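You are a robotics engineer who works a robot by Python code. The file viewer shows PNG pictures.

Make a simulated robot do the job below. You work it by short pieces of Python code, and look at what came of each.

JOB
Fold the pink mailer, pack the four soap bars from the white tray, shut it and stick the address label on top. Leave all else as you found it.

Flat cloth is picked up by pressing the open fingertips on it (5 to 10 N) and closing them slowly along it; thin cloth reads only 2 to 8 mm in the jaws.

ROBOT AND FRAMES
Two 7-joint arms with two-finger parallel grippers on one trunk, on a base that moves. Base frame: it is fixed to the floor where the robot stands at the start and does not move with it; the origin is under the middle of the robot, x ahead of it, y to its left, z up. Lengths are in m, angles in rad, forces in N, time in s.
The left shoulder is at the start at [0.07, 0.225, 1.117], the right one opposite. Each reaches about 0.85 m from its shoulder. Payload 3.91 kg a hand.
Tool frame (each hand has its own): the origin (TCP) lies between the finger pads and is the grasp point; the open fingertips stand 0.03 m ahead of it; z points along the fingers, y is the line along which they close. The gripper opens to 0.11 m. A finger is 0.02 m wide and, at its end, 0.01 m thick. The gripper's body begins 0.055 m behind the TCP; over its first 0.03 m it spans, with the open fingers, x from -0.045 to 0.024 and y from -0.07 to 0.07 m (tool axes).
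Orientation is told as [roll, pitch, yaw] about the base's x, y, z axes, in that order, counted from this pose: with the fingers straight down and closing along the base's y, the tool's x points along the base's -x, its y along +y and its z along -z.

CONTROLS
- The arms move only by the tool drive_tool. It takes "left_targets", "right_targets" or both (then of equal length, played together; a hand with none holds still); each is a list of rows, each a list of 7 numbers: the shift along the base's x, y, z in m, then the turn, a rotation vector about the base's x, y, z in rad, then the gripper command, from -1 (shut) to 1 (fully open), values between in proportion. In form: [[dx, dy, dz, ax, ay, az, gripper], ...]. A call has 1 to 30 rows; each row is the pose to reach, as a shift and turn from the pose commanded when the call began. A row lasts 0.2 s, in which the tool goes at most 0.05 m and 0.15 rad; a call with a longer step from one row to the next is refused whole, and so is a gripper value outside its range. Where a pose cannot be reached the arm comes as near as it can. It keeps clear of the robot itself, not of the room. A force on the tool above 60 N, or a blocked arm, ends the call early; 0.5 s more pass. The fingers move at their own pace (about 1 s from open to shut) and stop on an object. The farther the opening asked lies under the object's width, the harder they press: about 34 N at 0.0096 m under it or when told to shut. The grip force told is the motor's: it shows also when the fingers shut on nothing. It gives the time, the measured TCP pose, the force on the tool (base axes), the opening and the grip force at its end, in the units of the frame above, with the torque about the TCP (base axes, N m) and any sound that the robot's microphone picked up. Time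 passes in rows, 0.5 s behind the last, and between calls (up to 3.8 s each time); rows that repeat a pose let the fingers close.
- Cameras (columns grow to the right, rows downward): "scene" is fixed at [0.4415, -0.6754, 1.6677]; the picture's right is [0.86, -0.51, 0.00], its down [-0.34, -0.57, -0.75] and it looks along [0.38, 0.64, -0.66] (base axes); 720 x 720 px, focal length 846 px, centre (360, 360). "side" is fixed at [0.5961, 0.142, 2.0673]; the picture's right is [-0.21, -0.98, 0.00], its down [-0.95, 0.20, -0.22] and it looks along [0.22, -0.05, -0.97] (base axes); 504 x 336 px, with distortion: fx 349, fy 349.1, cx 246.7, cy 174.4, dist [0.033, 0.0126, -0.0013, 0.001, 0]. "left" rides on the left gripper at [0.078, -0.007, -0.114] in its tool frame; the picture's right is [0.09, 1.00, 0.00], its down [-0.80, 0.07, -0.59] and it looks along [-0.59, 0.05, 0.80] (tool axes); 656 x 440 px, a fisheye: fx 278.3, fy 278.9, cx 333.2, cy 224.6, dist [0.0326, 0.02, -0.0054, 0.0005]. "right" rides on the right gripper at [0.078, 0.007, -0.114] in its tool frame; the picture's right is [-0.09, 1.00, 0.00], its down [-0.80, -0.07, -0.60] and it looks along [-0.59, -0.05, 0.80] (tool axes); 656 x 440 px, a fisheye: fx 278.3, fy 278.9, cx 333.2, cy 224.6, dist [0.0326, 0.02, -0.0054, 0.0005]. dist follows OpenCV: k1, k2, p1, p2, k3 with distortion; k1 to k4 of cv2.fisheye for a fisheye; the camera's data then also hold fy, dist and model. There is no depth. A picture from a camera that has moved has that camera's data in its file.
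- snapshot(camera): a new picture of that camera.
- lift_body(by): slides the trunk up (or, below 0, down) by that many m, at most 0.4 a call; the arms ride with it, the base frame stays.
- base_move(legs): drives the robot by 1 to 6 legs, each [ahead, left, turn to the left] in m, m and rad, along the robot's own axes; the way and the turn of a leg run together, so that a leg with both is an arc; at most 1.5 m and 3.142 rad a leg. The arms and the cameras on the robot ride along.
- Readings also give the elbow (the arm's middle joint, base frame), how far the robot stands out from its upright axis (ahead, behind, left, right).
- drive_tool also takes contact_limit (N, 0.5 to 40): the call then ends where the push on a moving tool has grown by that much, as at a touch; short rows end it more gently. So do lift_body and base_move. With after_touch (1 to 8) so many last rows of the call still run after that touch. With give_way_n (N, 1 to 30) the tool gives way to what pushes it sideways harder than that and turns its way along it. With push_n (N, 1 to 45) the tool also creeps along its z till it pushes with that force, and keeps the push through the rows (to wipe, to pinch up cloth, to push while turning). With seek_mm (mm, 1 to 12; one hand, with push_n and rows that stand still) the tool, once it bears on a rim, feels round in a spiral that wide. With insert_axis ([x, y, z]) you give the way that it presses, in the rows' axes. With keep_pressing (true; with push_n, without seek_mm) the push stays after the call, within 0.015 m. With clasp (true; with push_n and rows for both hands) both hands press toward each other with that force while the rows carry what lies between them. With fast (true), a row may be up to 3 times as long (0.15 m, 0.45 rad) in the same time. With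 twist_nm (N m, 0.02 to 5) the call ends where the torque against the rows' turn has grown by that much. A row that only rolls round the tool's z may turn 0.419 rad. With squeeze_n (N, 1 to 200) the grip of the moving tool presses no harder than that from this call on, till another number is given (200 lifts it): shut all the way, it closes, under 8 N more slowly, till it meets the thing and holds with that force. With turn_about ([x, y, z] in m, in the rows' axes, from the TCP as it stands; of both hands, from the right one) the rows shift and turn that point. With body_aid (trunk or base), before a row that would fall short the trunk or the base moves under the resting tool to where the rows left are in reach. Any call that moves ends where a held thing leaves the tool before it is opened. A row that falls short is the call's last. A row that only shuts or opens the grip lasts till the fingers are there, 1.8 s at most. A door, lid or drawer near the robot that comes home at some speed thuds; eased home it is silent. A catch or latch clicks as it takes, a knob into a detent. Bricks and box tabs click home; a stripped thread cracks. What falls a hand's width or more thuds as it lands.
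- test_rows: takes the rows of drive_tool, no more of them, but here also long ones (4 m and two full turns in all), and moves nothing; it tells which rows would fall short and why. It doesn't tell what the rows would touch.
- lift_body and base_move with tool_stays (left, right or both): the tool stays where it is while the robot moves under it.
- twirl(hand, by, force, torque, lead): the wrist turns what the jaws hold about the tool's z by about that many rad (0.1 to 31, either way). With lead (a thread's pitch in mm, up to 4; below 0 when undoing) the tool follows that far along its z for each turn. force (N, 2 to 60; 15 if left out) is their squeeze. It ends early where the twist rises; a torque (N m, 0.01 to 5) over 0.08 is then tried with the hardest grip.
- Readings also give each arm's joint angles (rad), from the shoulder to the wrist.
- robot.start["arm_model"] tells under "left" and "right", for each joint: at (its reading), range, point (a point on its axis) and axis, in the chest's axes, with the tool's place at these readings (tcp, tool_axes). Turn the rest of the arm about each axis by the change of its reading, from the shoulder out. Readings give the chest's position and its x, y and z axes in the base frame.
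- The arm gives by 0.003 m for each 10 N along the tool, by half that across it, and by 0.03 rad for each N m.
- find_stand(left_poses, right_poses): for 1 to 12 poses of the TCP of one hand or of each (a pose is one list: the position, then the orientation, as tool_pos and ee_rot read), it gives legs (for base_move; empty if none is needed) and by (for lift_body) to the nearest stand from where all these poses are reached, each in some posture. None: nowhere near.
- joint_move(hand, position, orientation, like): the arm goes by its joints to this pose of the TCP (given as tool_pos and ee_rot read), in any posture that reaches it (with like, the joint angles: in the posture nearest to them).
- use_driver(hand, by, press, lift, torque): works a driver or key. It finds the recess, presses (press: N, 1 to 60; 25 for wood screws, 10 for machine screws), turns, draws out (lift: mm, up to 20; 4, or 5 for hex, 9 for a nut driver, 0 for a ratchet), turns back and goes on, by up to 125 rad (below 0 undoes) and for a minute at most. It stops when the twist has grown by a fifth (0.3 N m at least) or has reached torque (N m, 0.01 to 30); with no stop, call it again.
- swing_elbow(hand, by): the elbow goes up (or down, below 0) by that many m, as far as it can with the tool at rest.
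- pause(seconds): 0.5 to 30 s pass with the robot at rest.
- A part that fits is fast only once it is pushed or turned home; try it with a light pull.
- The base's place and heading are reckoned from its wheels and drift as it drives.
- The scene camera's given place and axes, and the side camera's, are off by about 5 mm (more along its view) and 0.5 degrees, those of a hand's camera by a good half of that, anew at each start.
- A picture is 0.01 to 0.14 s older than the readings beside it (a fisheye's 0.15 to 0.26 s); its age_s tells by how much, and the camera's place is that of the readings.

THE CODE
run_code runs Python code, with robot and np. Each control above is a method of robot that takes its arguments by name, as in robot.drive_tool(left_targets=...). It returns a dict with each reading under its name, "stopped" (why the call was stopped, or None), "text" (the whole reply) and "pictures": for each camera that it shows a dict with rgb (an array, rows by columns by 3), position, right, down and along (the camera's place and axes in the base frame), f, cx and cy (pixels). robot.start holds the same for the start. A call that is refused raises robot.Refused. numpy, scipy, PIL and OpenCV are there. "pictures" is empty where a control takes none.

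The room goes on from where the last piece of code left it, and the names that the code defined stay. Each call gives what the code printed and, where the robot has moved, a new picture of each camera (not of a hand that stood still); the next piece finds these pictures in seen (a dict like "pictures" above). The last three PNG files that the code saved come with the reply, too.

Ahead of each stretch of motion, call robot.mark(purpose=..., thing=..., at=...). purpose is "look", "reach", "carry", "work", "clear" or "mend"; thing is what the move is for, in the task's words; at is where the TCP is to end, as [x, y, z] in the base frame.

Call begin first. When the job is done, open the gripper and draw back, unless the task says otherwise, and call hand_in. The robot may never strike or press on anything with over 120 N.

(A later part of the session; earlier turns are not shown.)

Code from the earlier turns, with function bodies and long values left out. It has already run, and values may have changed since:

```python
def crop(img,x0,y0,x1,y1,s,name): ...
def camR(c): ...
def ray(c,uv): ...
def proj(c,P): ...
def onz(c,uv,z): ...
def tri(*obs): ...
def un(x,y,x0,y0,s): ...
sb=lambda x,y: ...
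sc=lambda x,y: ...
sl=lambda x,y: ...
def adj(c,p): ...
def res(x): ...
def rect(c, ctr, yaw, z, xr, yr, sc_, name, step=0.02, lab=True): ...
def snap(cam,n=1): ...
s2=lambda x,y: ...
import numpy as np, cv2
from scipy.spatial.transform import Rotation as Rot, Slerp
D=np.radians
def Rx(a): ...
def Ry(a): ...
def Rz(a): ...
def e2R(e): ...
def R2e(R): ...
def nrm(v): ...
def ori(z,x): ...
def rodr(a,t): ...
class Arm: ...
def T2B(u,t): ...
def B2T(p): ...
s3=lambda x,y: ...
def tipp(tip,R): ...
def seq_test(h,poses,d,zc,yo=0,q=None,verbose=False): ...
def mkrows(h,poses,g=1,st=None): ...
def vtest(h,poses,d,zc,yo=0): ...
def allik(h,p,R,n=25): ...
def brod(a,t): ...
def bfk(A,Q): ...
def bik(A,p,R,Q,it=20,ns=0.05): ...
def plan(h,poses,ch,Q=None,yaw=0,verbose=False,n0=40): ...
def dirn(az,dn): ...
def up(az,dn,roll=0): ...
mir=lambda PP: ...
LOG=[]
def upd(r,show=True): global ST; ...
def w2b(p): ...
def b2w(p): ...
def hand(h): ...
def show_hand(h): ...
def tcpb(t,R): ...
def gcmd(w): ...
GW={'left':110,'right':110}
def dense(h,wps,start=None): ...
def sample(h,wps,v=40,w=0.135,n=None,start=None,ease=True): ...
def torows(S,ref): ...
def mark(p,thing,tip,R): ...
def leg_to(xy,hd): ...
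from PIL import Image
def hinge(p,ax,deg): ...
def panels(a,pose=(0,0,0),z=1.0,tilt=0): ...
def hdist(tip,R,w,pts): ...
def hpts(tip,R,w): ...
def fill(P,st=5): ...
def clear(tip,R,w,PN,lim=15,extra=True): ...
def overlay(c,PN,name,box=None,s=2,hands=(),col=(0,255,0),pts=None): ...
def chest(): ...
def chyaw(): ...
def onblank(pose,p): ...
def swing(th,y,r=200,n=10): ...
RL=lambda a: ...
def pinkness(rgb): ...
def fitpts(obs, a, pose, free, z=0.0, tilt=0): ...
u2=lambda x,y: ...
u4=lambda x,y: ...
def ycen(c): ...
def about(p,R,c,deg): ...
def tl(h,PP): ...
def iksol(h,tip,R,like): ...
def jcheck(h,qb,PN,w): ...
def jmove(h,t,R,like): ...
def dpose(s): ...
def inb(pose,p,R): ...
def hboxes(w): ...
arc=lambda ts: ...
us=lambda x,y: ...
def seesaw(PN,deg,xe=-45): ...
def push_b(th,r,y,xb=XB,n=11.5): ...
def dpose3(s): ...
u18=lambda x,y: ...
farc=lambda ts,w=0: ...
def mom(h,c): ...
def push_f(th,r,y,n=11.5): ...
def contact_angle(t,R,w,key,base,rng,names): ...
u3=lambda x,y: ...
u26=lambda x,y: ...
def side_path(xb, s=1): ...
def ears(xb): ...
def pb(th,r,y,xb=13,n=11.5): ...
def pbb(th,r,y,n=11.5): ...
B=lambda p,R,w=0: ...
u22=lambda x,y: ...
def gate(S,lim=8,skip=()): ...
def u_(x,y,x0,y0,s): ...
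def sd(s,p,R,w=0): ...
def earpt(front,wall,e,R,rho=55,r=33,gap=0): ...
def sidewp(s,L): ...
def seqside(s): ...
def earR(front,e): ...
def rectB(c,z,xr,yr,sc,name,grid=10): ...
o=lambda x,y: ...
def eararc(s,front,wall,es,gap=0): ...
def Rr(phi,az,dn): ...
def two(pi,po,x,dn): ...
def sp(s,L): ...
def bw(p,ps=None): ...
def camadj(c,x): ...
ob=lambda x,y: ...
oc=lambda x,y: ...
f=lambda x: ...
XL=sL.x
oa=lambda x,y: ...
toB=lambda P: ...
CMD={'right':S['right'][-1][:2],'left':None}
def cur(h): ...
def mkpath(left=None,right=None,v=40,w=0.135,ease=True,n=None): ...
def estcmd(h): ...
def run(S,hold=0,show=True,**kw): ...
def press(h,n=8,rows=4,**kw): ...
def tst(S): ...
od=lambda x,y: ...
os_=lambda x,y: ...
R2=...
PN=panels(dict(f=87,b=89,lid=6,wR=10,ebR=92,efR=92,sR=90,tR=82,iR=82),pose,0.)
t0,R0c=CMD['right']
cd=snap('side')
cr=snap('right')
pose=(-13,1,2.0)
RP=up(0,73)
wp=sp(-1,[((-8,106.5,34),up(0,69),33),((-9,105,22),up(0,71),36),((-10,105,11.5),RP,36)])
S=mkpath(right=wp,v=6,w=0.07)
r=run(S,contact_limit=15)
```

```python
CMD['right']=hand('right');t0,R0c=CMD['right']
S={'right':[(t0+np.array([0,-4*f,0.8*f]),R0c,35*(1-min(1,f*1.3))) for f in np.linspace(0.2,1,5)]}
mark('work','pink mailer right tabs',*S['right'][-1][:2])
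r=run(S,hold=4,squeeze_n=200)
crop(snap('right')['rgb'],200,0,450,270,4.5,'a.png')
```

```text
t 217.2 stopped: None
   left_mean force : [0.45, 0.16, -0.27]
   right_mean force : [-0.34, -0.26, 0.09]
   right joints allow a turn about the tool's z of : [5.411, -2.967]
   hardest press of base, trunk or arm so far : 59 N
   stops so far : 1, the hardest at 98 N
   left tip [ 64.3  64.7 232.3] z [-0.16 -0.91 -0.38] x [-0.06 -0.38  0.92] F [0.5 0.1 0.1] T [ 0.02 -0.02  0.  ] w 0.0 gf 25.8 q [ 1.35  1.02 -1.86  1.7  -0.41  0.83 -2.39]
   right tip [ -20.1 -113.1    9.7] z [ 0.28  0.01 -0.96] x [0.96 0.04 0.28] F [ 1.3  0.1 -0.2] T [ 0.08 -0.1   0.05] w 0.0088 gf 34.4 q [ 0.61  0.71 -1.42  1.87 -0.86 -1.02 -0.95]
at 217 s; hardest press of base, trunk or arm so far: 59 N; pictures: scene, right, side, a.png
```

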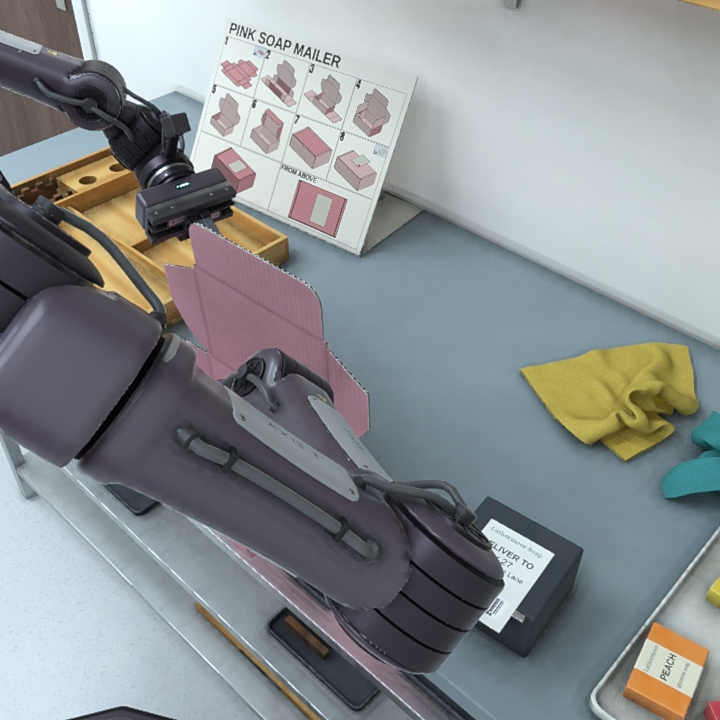

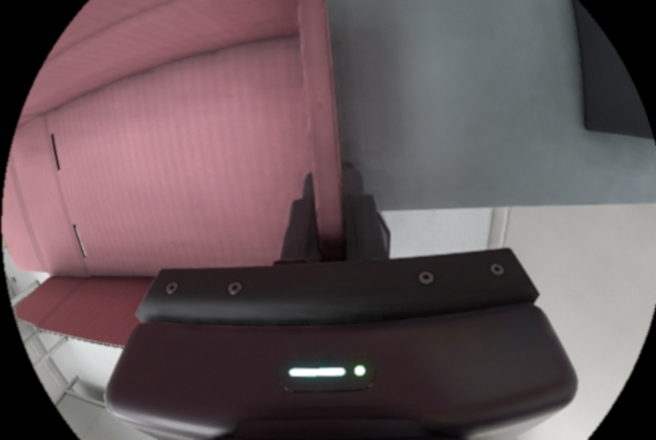

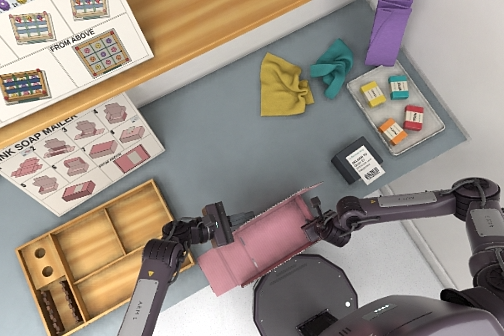

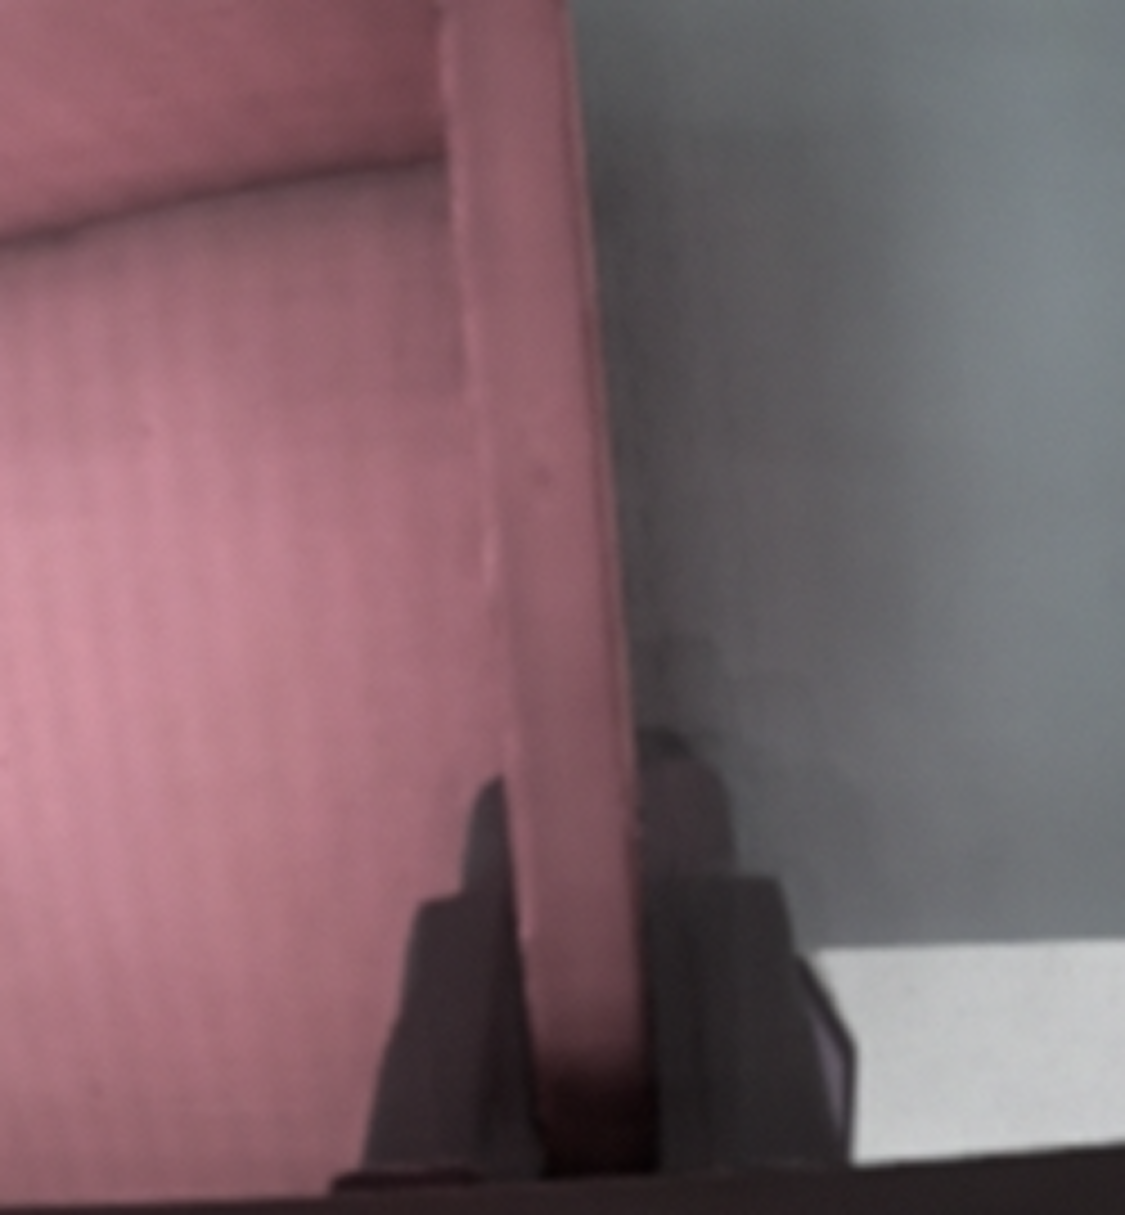

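```python
print(r['text'])
print([ (i,k,L[k]) for i,L in enumerate(LOG) for k in L if 'sound' in k.lower() or 'hear' in k.lower() or 'mic' in k.lower()])
cs=snap('scene',3);cd=snap('side',4);cl=snap('left',2);cr=snap('right',3)
crop(cd['rgb'],180,150,360,310,7,'a.png');crop(cr['rgb'],0,0,400,380,3,'b.png');Image.fromarray(cl['rgb']).resize((1312,880)).save('c.png')
```

```text
clock: 217.2
left_tool_pos: [0.6982, 0.1255, 1.1062]
left_ee_rot: [0.003, 1.177, 1.689]
left_ft_force: [0.5, 0.2, 0.1]
left_mean force: [0.45, 0.16, -0.27]
left_ft_torque: [0.02, -0.01, 0.0]
left_gripper_width: 0.0
left_grasp_force: 25.8
left_joint angles: [1.346, 1.019, -1.864, 1.695, -0.407, 0.827, -2.391]
left_elbow: [0.3992, 0.4215, 1.3657]
right_tool_pos: [0.6622, -0.099, 0.9008]
right_ee_rot: [0.002, 0.287, -2.818]
right_ft_force: [1.2, 0.5, -0.2]
right_mean force: [-0.34, -0.26, 0.09]
right_ft_torque: [0.1, -0.07, 0.05]
right_gripper_width: 0.0088
right_grasp_force: 34.4
right_joint angles: [0.606, 0.709, -1.424, 1.869, -0.86, -1.021, -0.949]
right_elbow: [0.6109, -0.4292, 1.216]
right joints allow a turn about the tool's z of: [5.411, -2.967]
trunk travel left (down, up): [-0.909, 0.031]
robot x, y, heading: [0.2987, -0.1004, 0.275]
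stands out: [0.532, 0.265, 0.544, 0.473]
chest position: [0.3023, -0.0954, 1.4122]
chest axes: [[0.9618, 0.2736, -0.0035], [-0.2736, 0.9618, -0.0005], [0.0033, 0.0015, 1.0]]
hardest press of base, trunk or arm so far: 59 N
stops so far: 1, the hardest at 98 N
[]
at 217 s; hardest press of base, trunk or arm so far: 59 N; pictures: a.png, b.png, c.png
```

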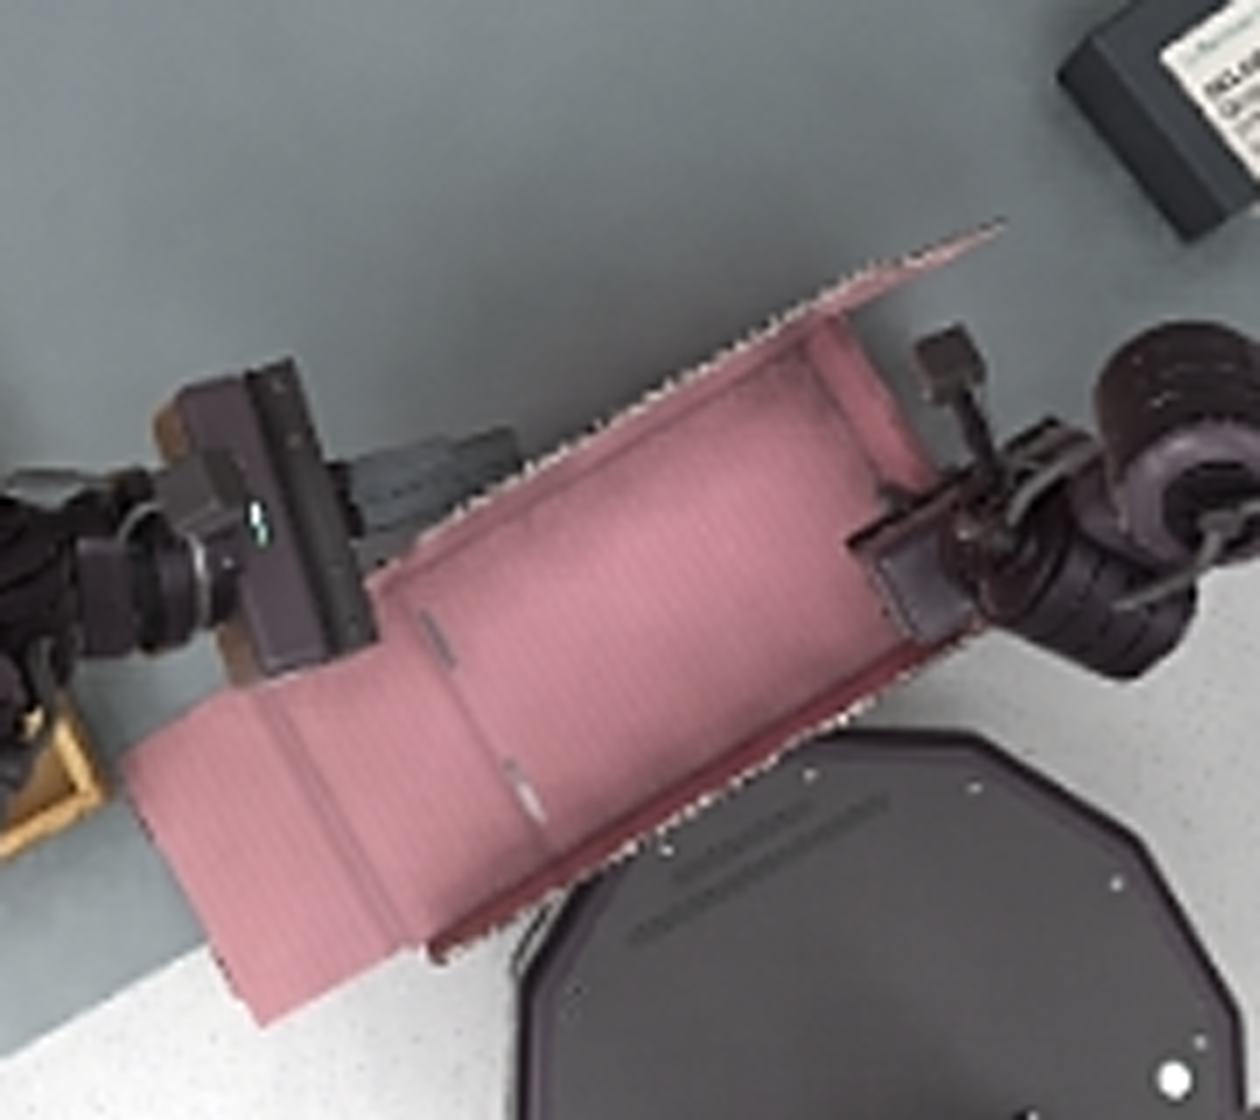

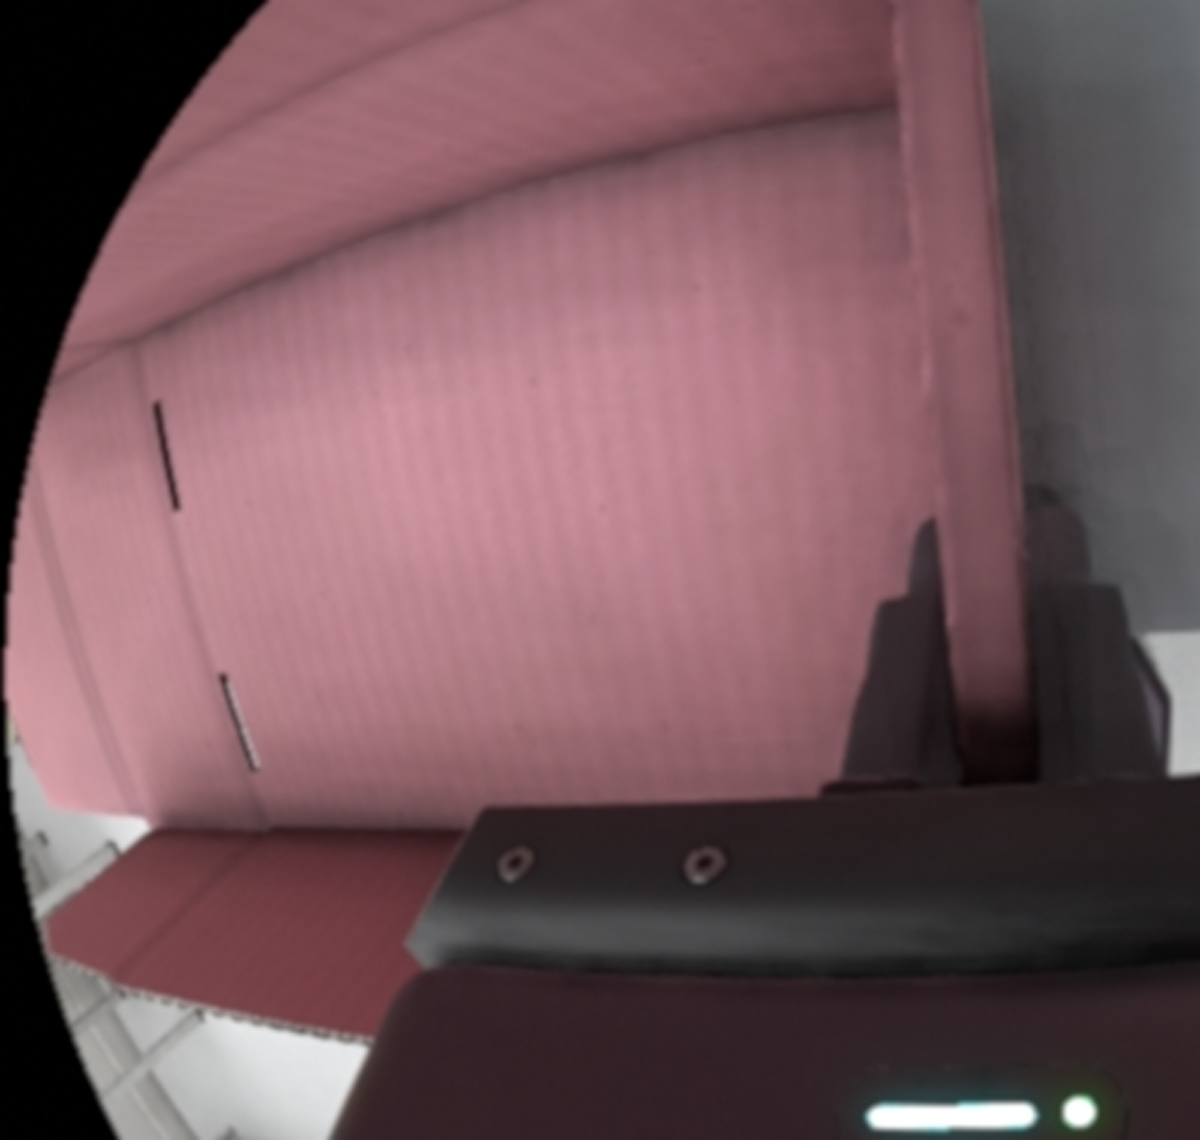

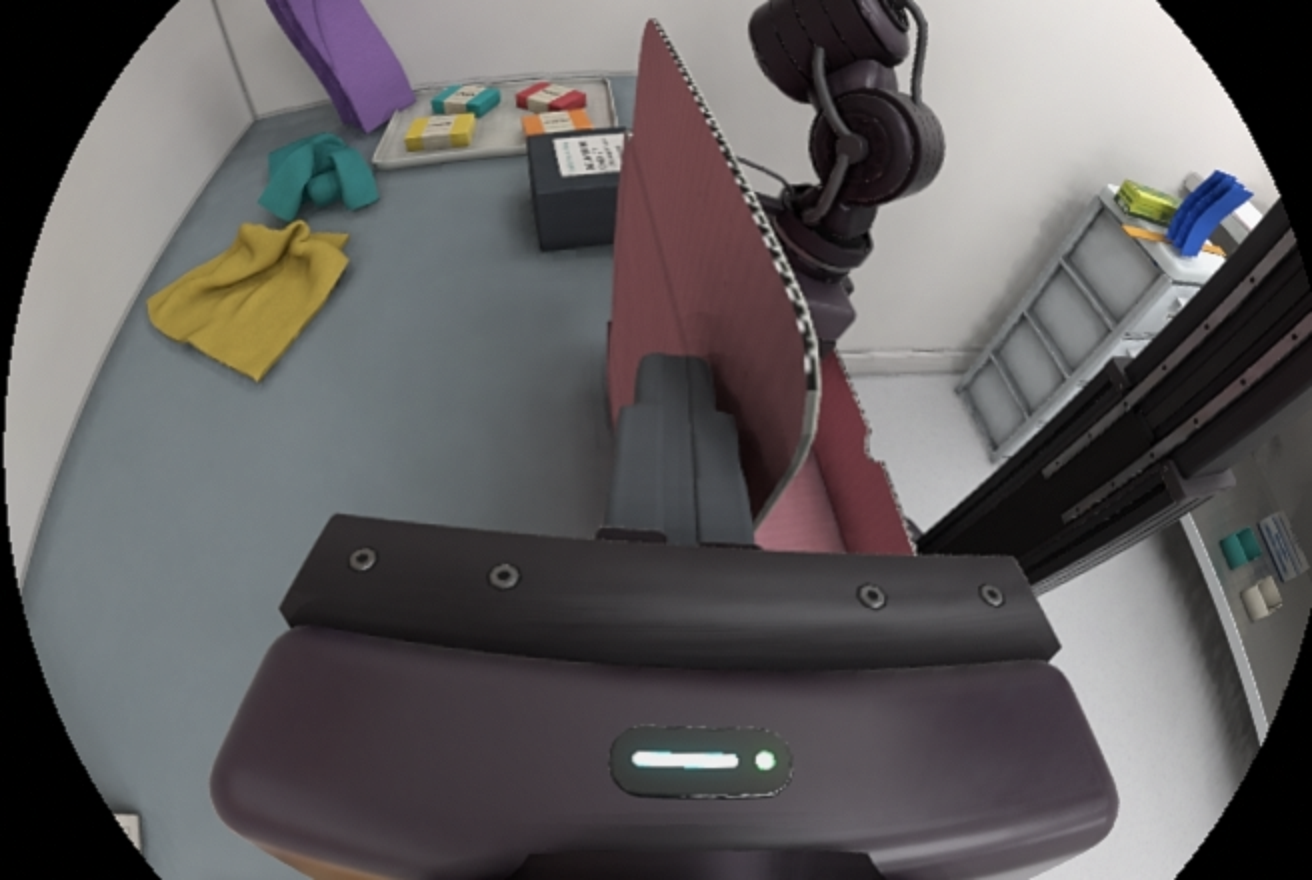

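```python
t0,R0c=CMD['right']
S={'right':[(t0+np.array([0,0,-d]),R0c,0) for d in (0,0,1,2.5,4,5.5,7,8)]}
mark('work','pink mailer right tabs',*S['right'][-1][:2])
r=run(S,hold=3,squeeze_n=8)
print([l for l in r['text'].split('\n') if not l.startswith(('left_','right_','chest','robot','trunk','stands'))])
crop(snap('right')['rgb'],200,0,450,270,4.5,'a.png')
```

```text
t 219.5 stopped: None
   left_mean force : [0.03, 0.06, 0.19]
   right_mean force : [-1.28, -2.71, 14.11]
   right joints allow a turn about the tool's z of : [5.236, -2.967]
   heard : click, click
   hardest press of base, trunk or arm so far : 59 N
   stops so far : 1, the hardest at 98 N
   left tip [ 64.3  64.  232.7] z [-0.16 -0.91 -0.38] x [-0.06 -0.38  0.92] F [ 0.4 -0.1  0.2] T [ 0.    0.   -0.01] w 0.0 gf 26.8 q [ 1.34  1.02 -1.86  1.69 -0.41  0.83 -2.39]
   right tip [ -21.6 -113.4    6.4] z [ 0.29  0.01 -0.96] x [0.96 0.04 0.29] F [-2.2 -2.5 13.3] T [-0.06  0.02  0.04] w 0.0091 gf 9.2 q [ 0.61  0.71 -1.44  1.85 -0.83 -1.01 -0.97]
['clock: 219.5', "right joints allow a turn about the tool's z of: [5.236, -2.967]", 'heard: click, click', 'hardest press of base, trunk or arm so far: 59 N', 'stops so far: 1, the hardest at 98 N']
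at 220 s; hardest press of base, trunk or arm so far: 59 N; pictures: scene, right, side, a.png
```

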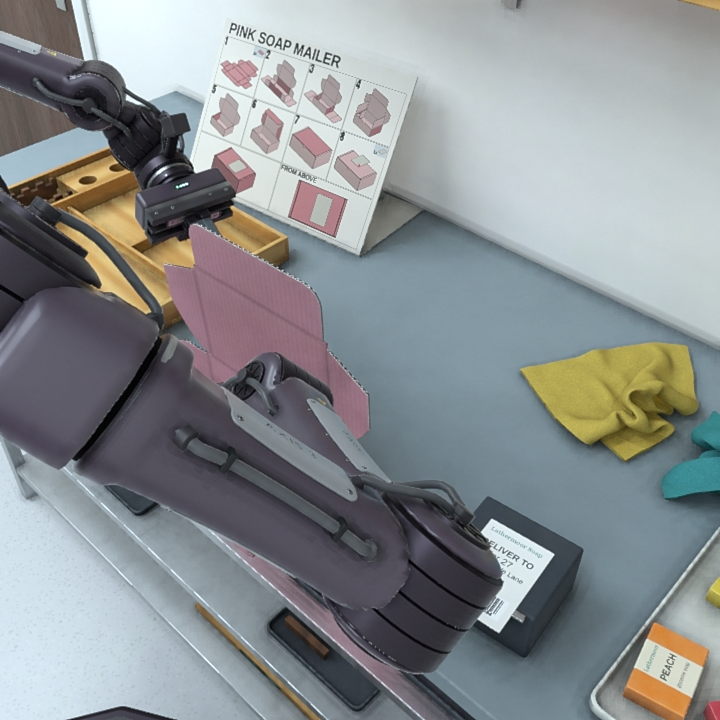

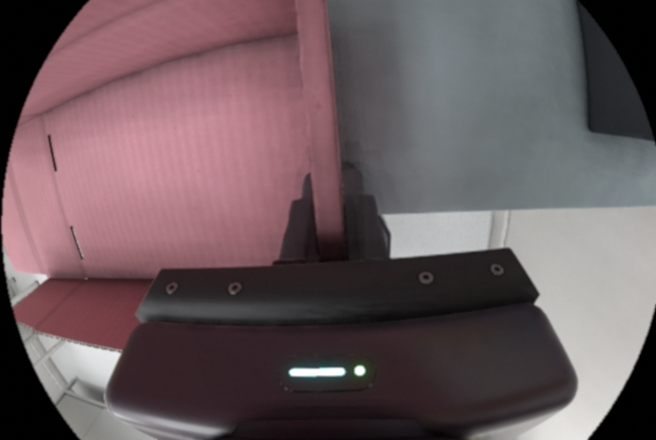

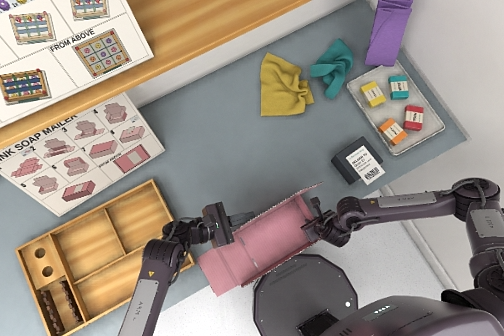

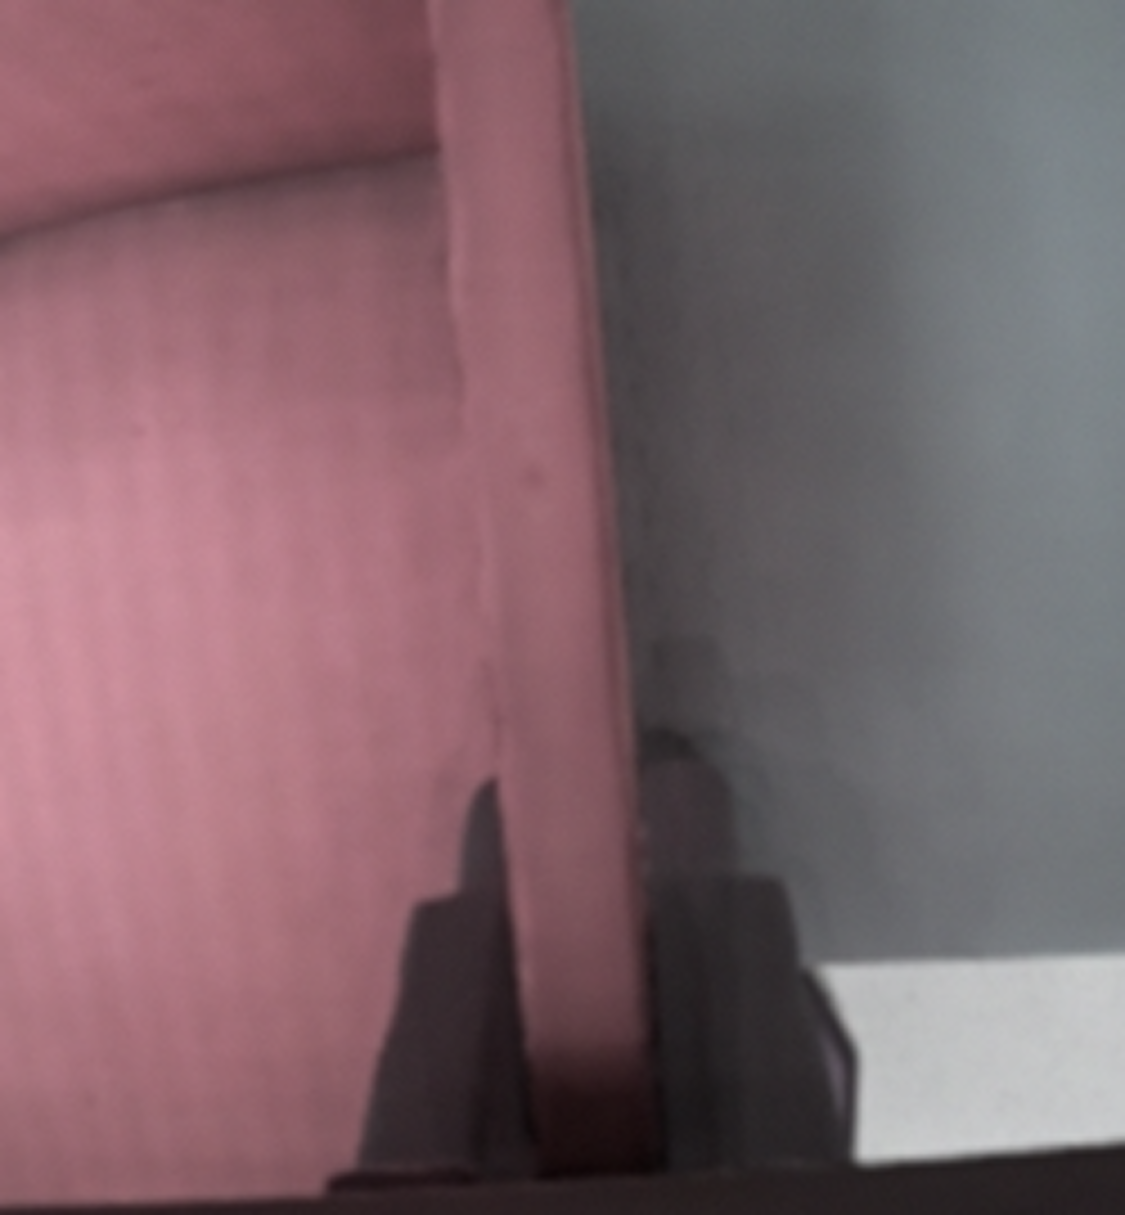

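```python
cd=snap('side',4);cr=snap('right',2);cs=snap('scene',2)
obs=[(cd,'iL',1,od(262,1027)),(cd,'iL',10,od(121,764)),(cd,'slotL1','c',od(525,790)),(cd,'slotL0','c',od(438,640)),(cd,'efL',3,od(436,962))]
A,pose_,_,_=fitpts(obs,dict(f=84,b=88,lid=3,ebR=90,efR=90,sR=90,tR=90,iR=90,wR=10),(-17,3,2),['X','Y','yaw','f'],z=0.0)
pose=tuple(pose_);print(toB(hand('right')[0]))
PN=panels(A,pose,0.)
overlay(cd,PN,'a.png',(180,150,360,310),7);overlay(cr,PN,'b.png',(0,0,400,380),3);overlay(cs,PN,'c.png',(130,200,440,600),3)
```

```text
{'X': -10.9, 'Y': 5.8, 'yaw': 2.3, 'f': 83.8} res [ 0.4  0.4 -0.5 -0.3  0.2 -0.4  0.3 -0.  -0.4  0.3]
[ -15.4748 -118.6024    6.4027]
at 220 s; hardest press of base, trunk or arm so far: 59 N; pictures: a.png, b.png, c.png
```

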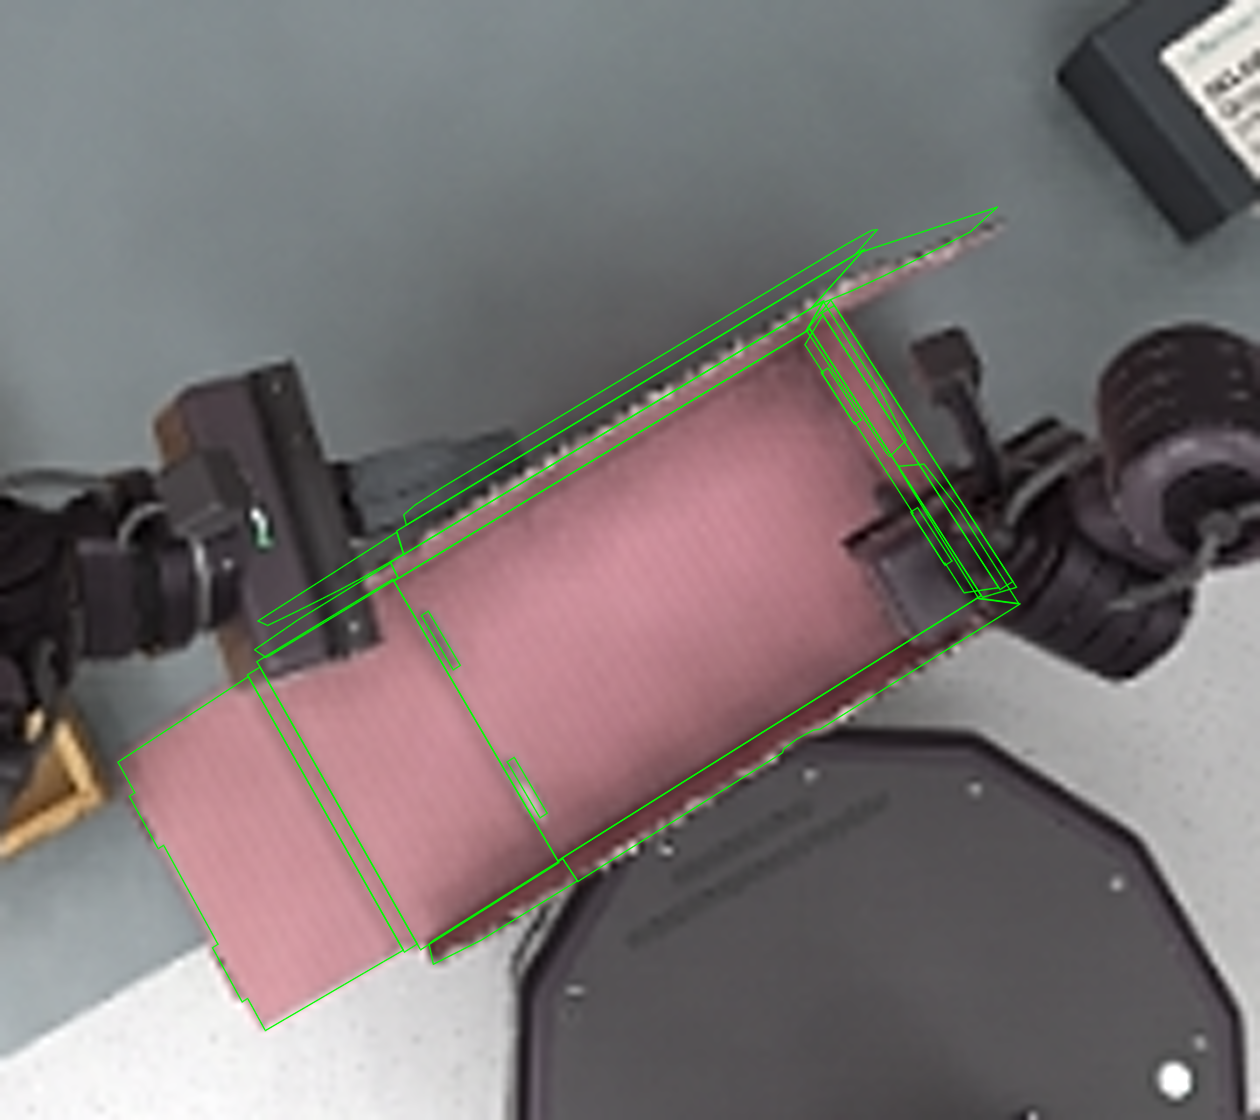

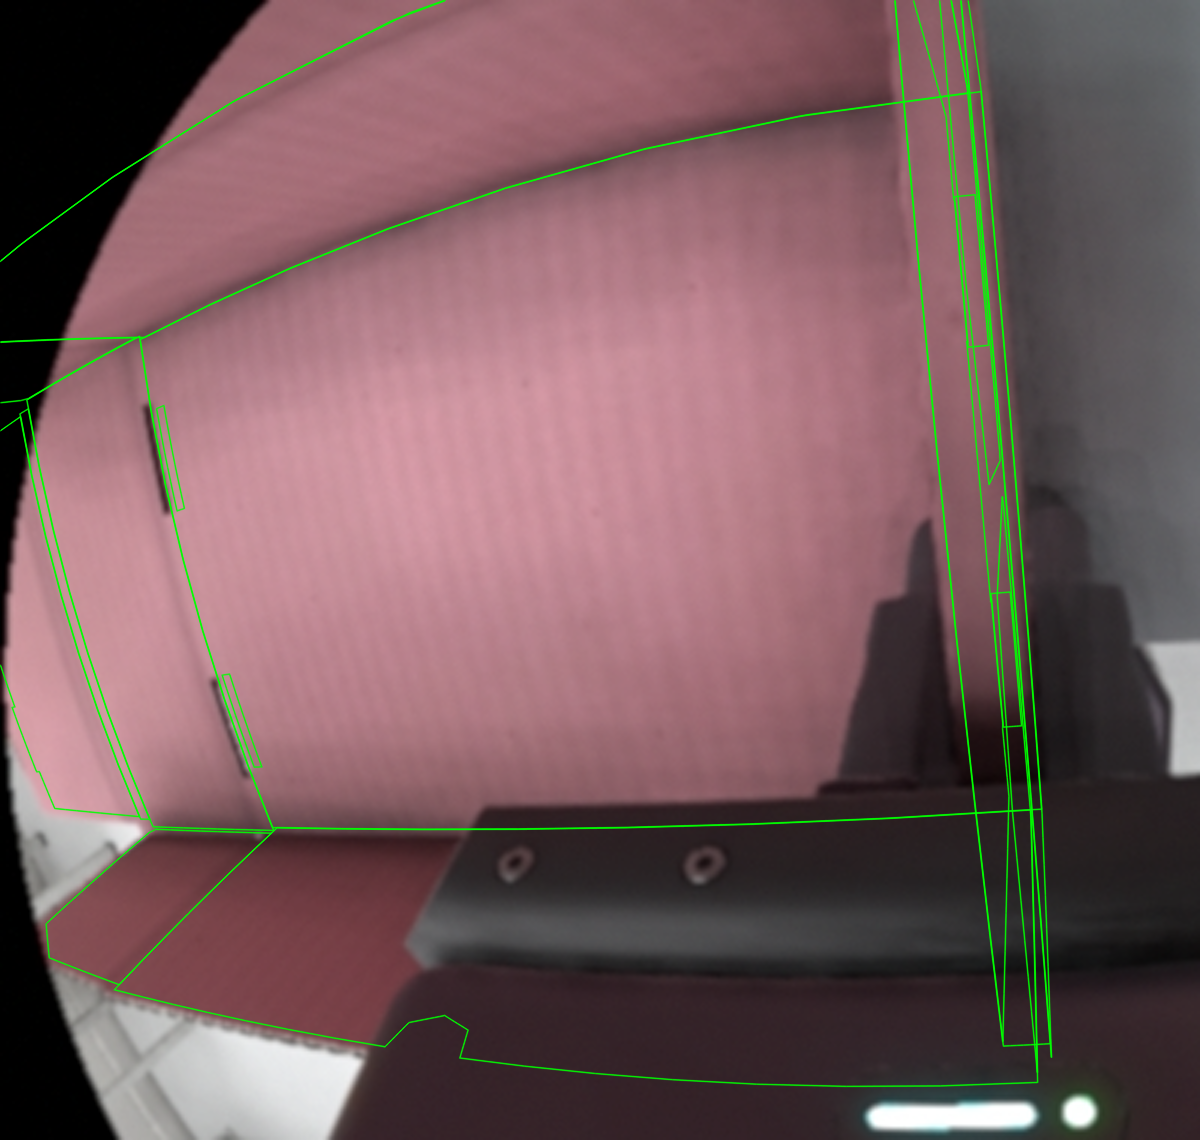

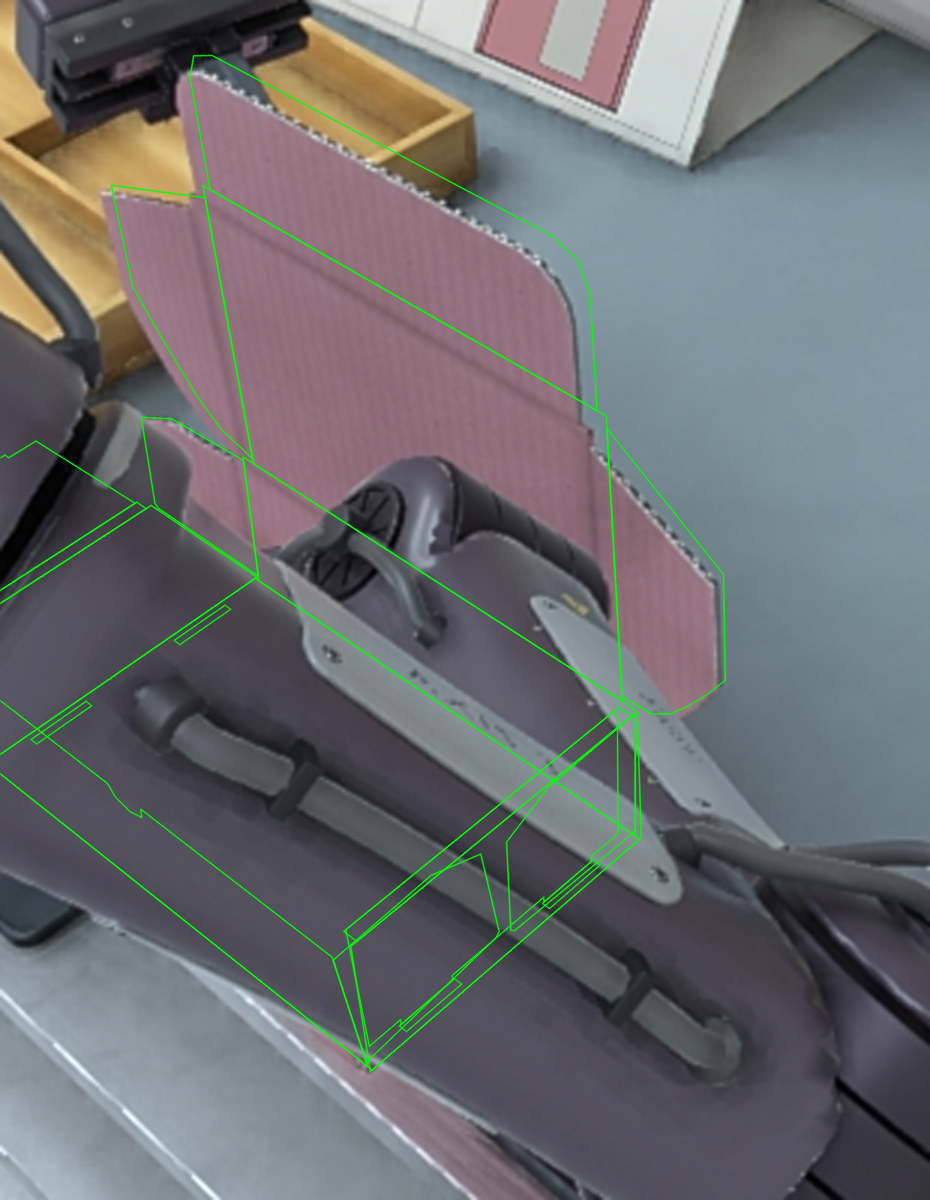

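```python
pose=(-11.5,4.8,2.2)
def eararc(s,front,wall,es,gap=0):
    out=[]
    for e in es:
        R=earR(front,min(e,135))
        out.append(sd(s,earpt(front,wall,e,R,rho=53,r=np.interp(e,[10,110],[36 if front else 44,33]),gap=gap),R,0))
    return out
PN=panels(dict(f=84,b=88,lid=5,ebR=90,efR=90,sR=90,tR=90,iR=90,wR=10),pose,0.)
app=[B((96,95,230),up(-100,25),0),B((106,175,180),up(-100,36),0),B((106,184,90),up(-100,48),0)]
arc_=eararc(1,False,88,[-12,10,32,54,76,98,120,138])
CMD['left']=hand('left')
Sa=sample('left',app+arc_[:1],v=36,w=0.12,start=cur('left'));Sb=sample('left',arc_[1:],v=17,w=0.1,start=arc_[0][:2])
SL=Sa+[(t,R,0) for t,R,w in Sb]
t0,R0c=CMD['right'];Rpre=Rz(D(pose[2]))@Rx(D(-1.3))@Rz(D(-pose[2]))@R0c
SR=[(t0+[0,0.5,0.8],Rpre,0)]*len(SL)
S={'left':SL,'right':SR};gate({'left':SL},9);tst(S)
print([(i,c) for i,(t,R,w) in enumerate(SL) for c in [clear(t,R,w,{k:v for k,v in PN.items() if k!='ebL'},16)] if c])
```

```text
left 19 rows / 1 : every row is in reach
right 19 rows / 1 : every row is in reach
[(0, {'lid:fing': 7, 'flap:fing': 6}), (11, {'wL:BODY': 14}), (12, {'wL:BODY': 15}), (16, {'wL:BODY': 15}), (17, {'wL:BODY': 16}), (18, {'wL:BODY': 14})]
at 220 s; hardest press of base, trunk or arm so far: 59 N; pictures: scene, side
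```

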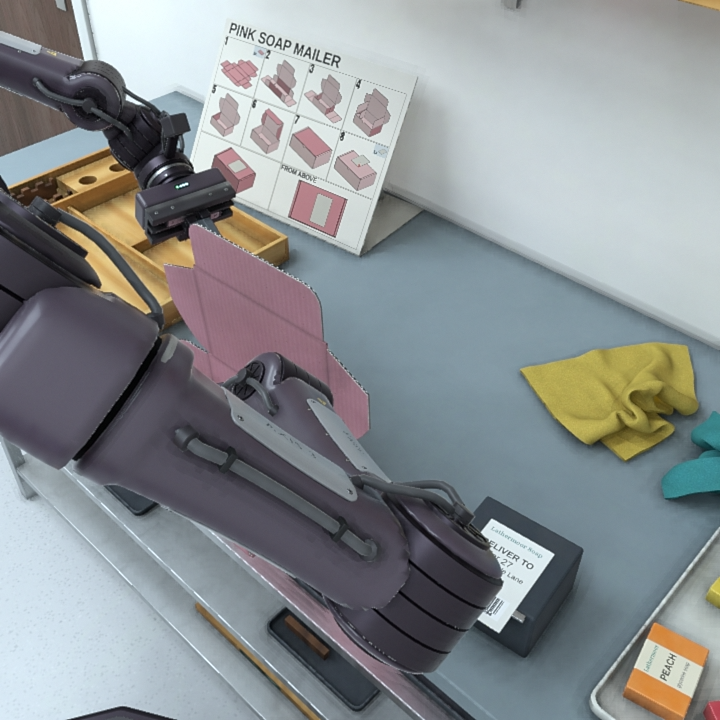

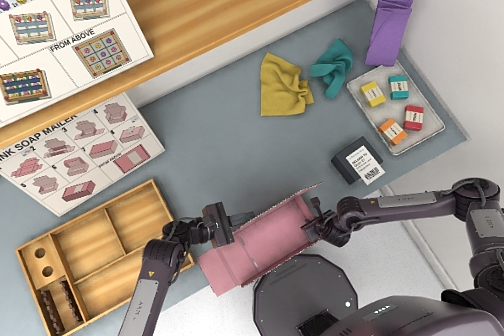

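```python
mark('work','pink mailer back left ear',*arc_[-1][:2])
r=run(S,hold=10,squeeze_n=200)
cl=snap('left');cr=snap('right');cl2=camadj(cl,XL)
PN=panels(dict(f=84,b=88,lid=3,ebR=90,efR=90,sR=90,tR=90,iR=90,wR=10,ebL=136),pose,0.)
overlay(cl,PN,'a.png',None,2);overlay(cr,PN,'b.png',(0,0,400,380),3)
```

```text
t 225.4 stopped: None
   left_mean force : [-0.76, 0.14, -0.44]
   right_mean force : [-0.66, -1.93, 8.98]
   left joints allow a turn about the tool's z of : [1.047, -6.283]
   right joints allow a turn about the tool's z of : [5.411, -2.967]
   hardest press of base, trunk or arm so far : 59 N
   stops so far : 1, the hardest at 98 N
   left tip [17.6 89.7 36.2] z [ 0.35 -0.51 -0.79] x [ 0.44 -0.65  0.62] F [-0.4  0.3  0.2] T [0.   0.04 0.  ] w 0.0 gf 26.0 q [ 0.96  1.   -1.94  1.9  -0.1  -0.3  -2.11]
   right tip [ -20.9 -111.5    5.6] z [ 0.29  0.   -0.96] x [0.96 0.04 0.29] F [-0.5 -1.9  9.1] T [0.39 0.08 0.02] w 0.0088 gf 34.0 q [ 0.61  0.7  -1.43  1.85 -0.85 -1.03 -0.96]
at 225 s; hardest press of base, trunk or arm so far: 59 N; pictures: scene, left, side, a.png, b.png
```

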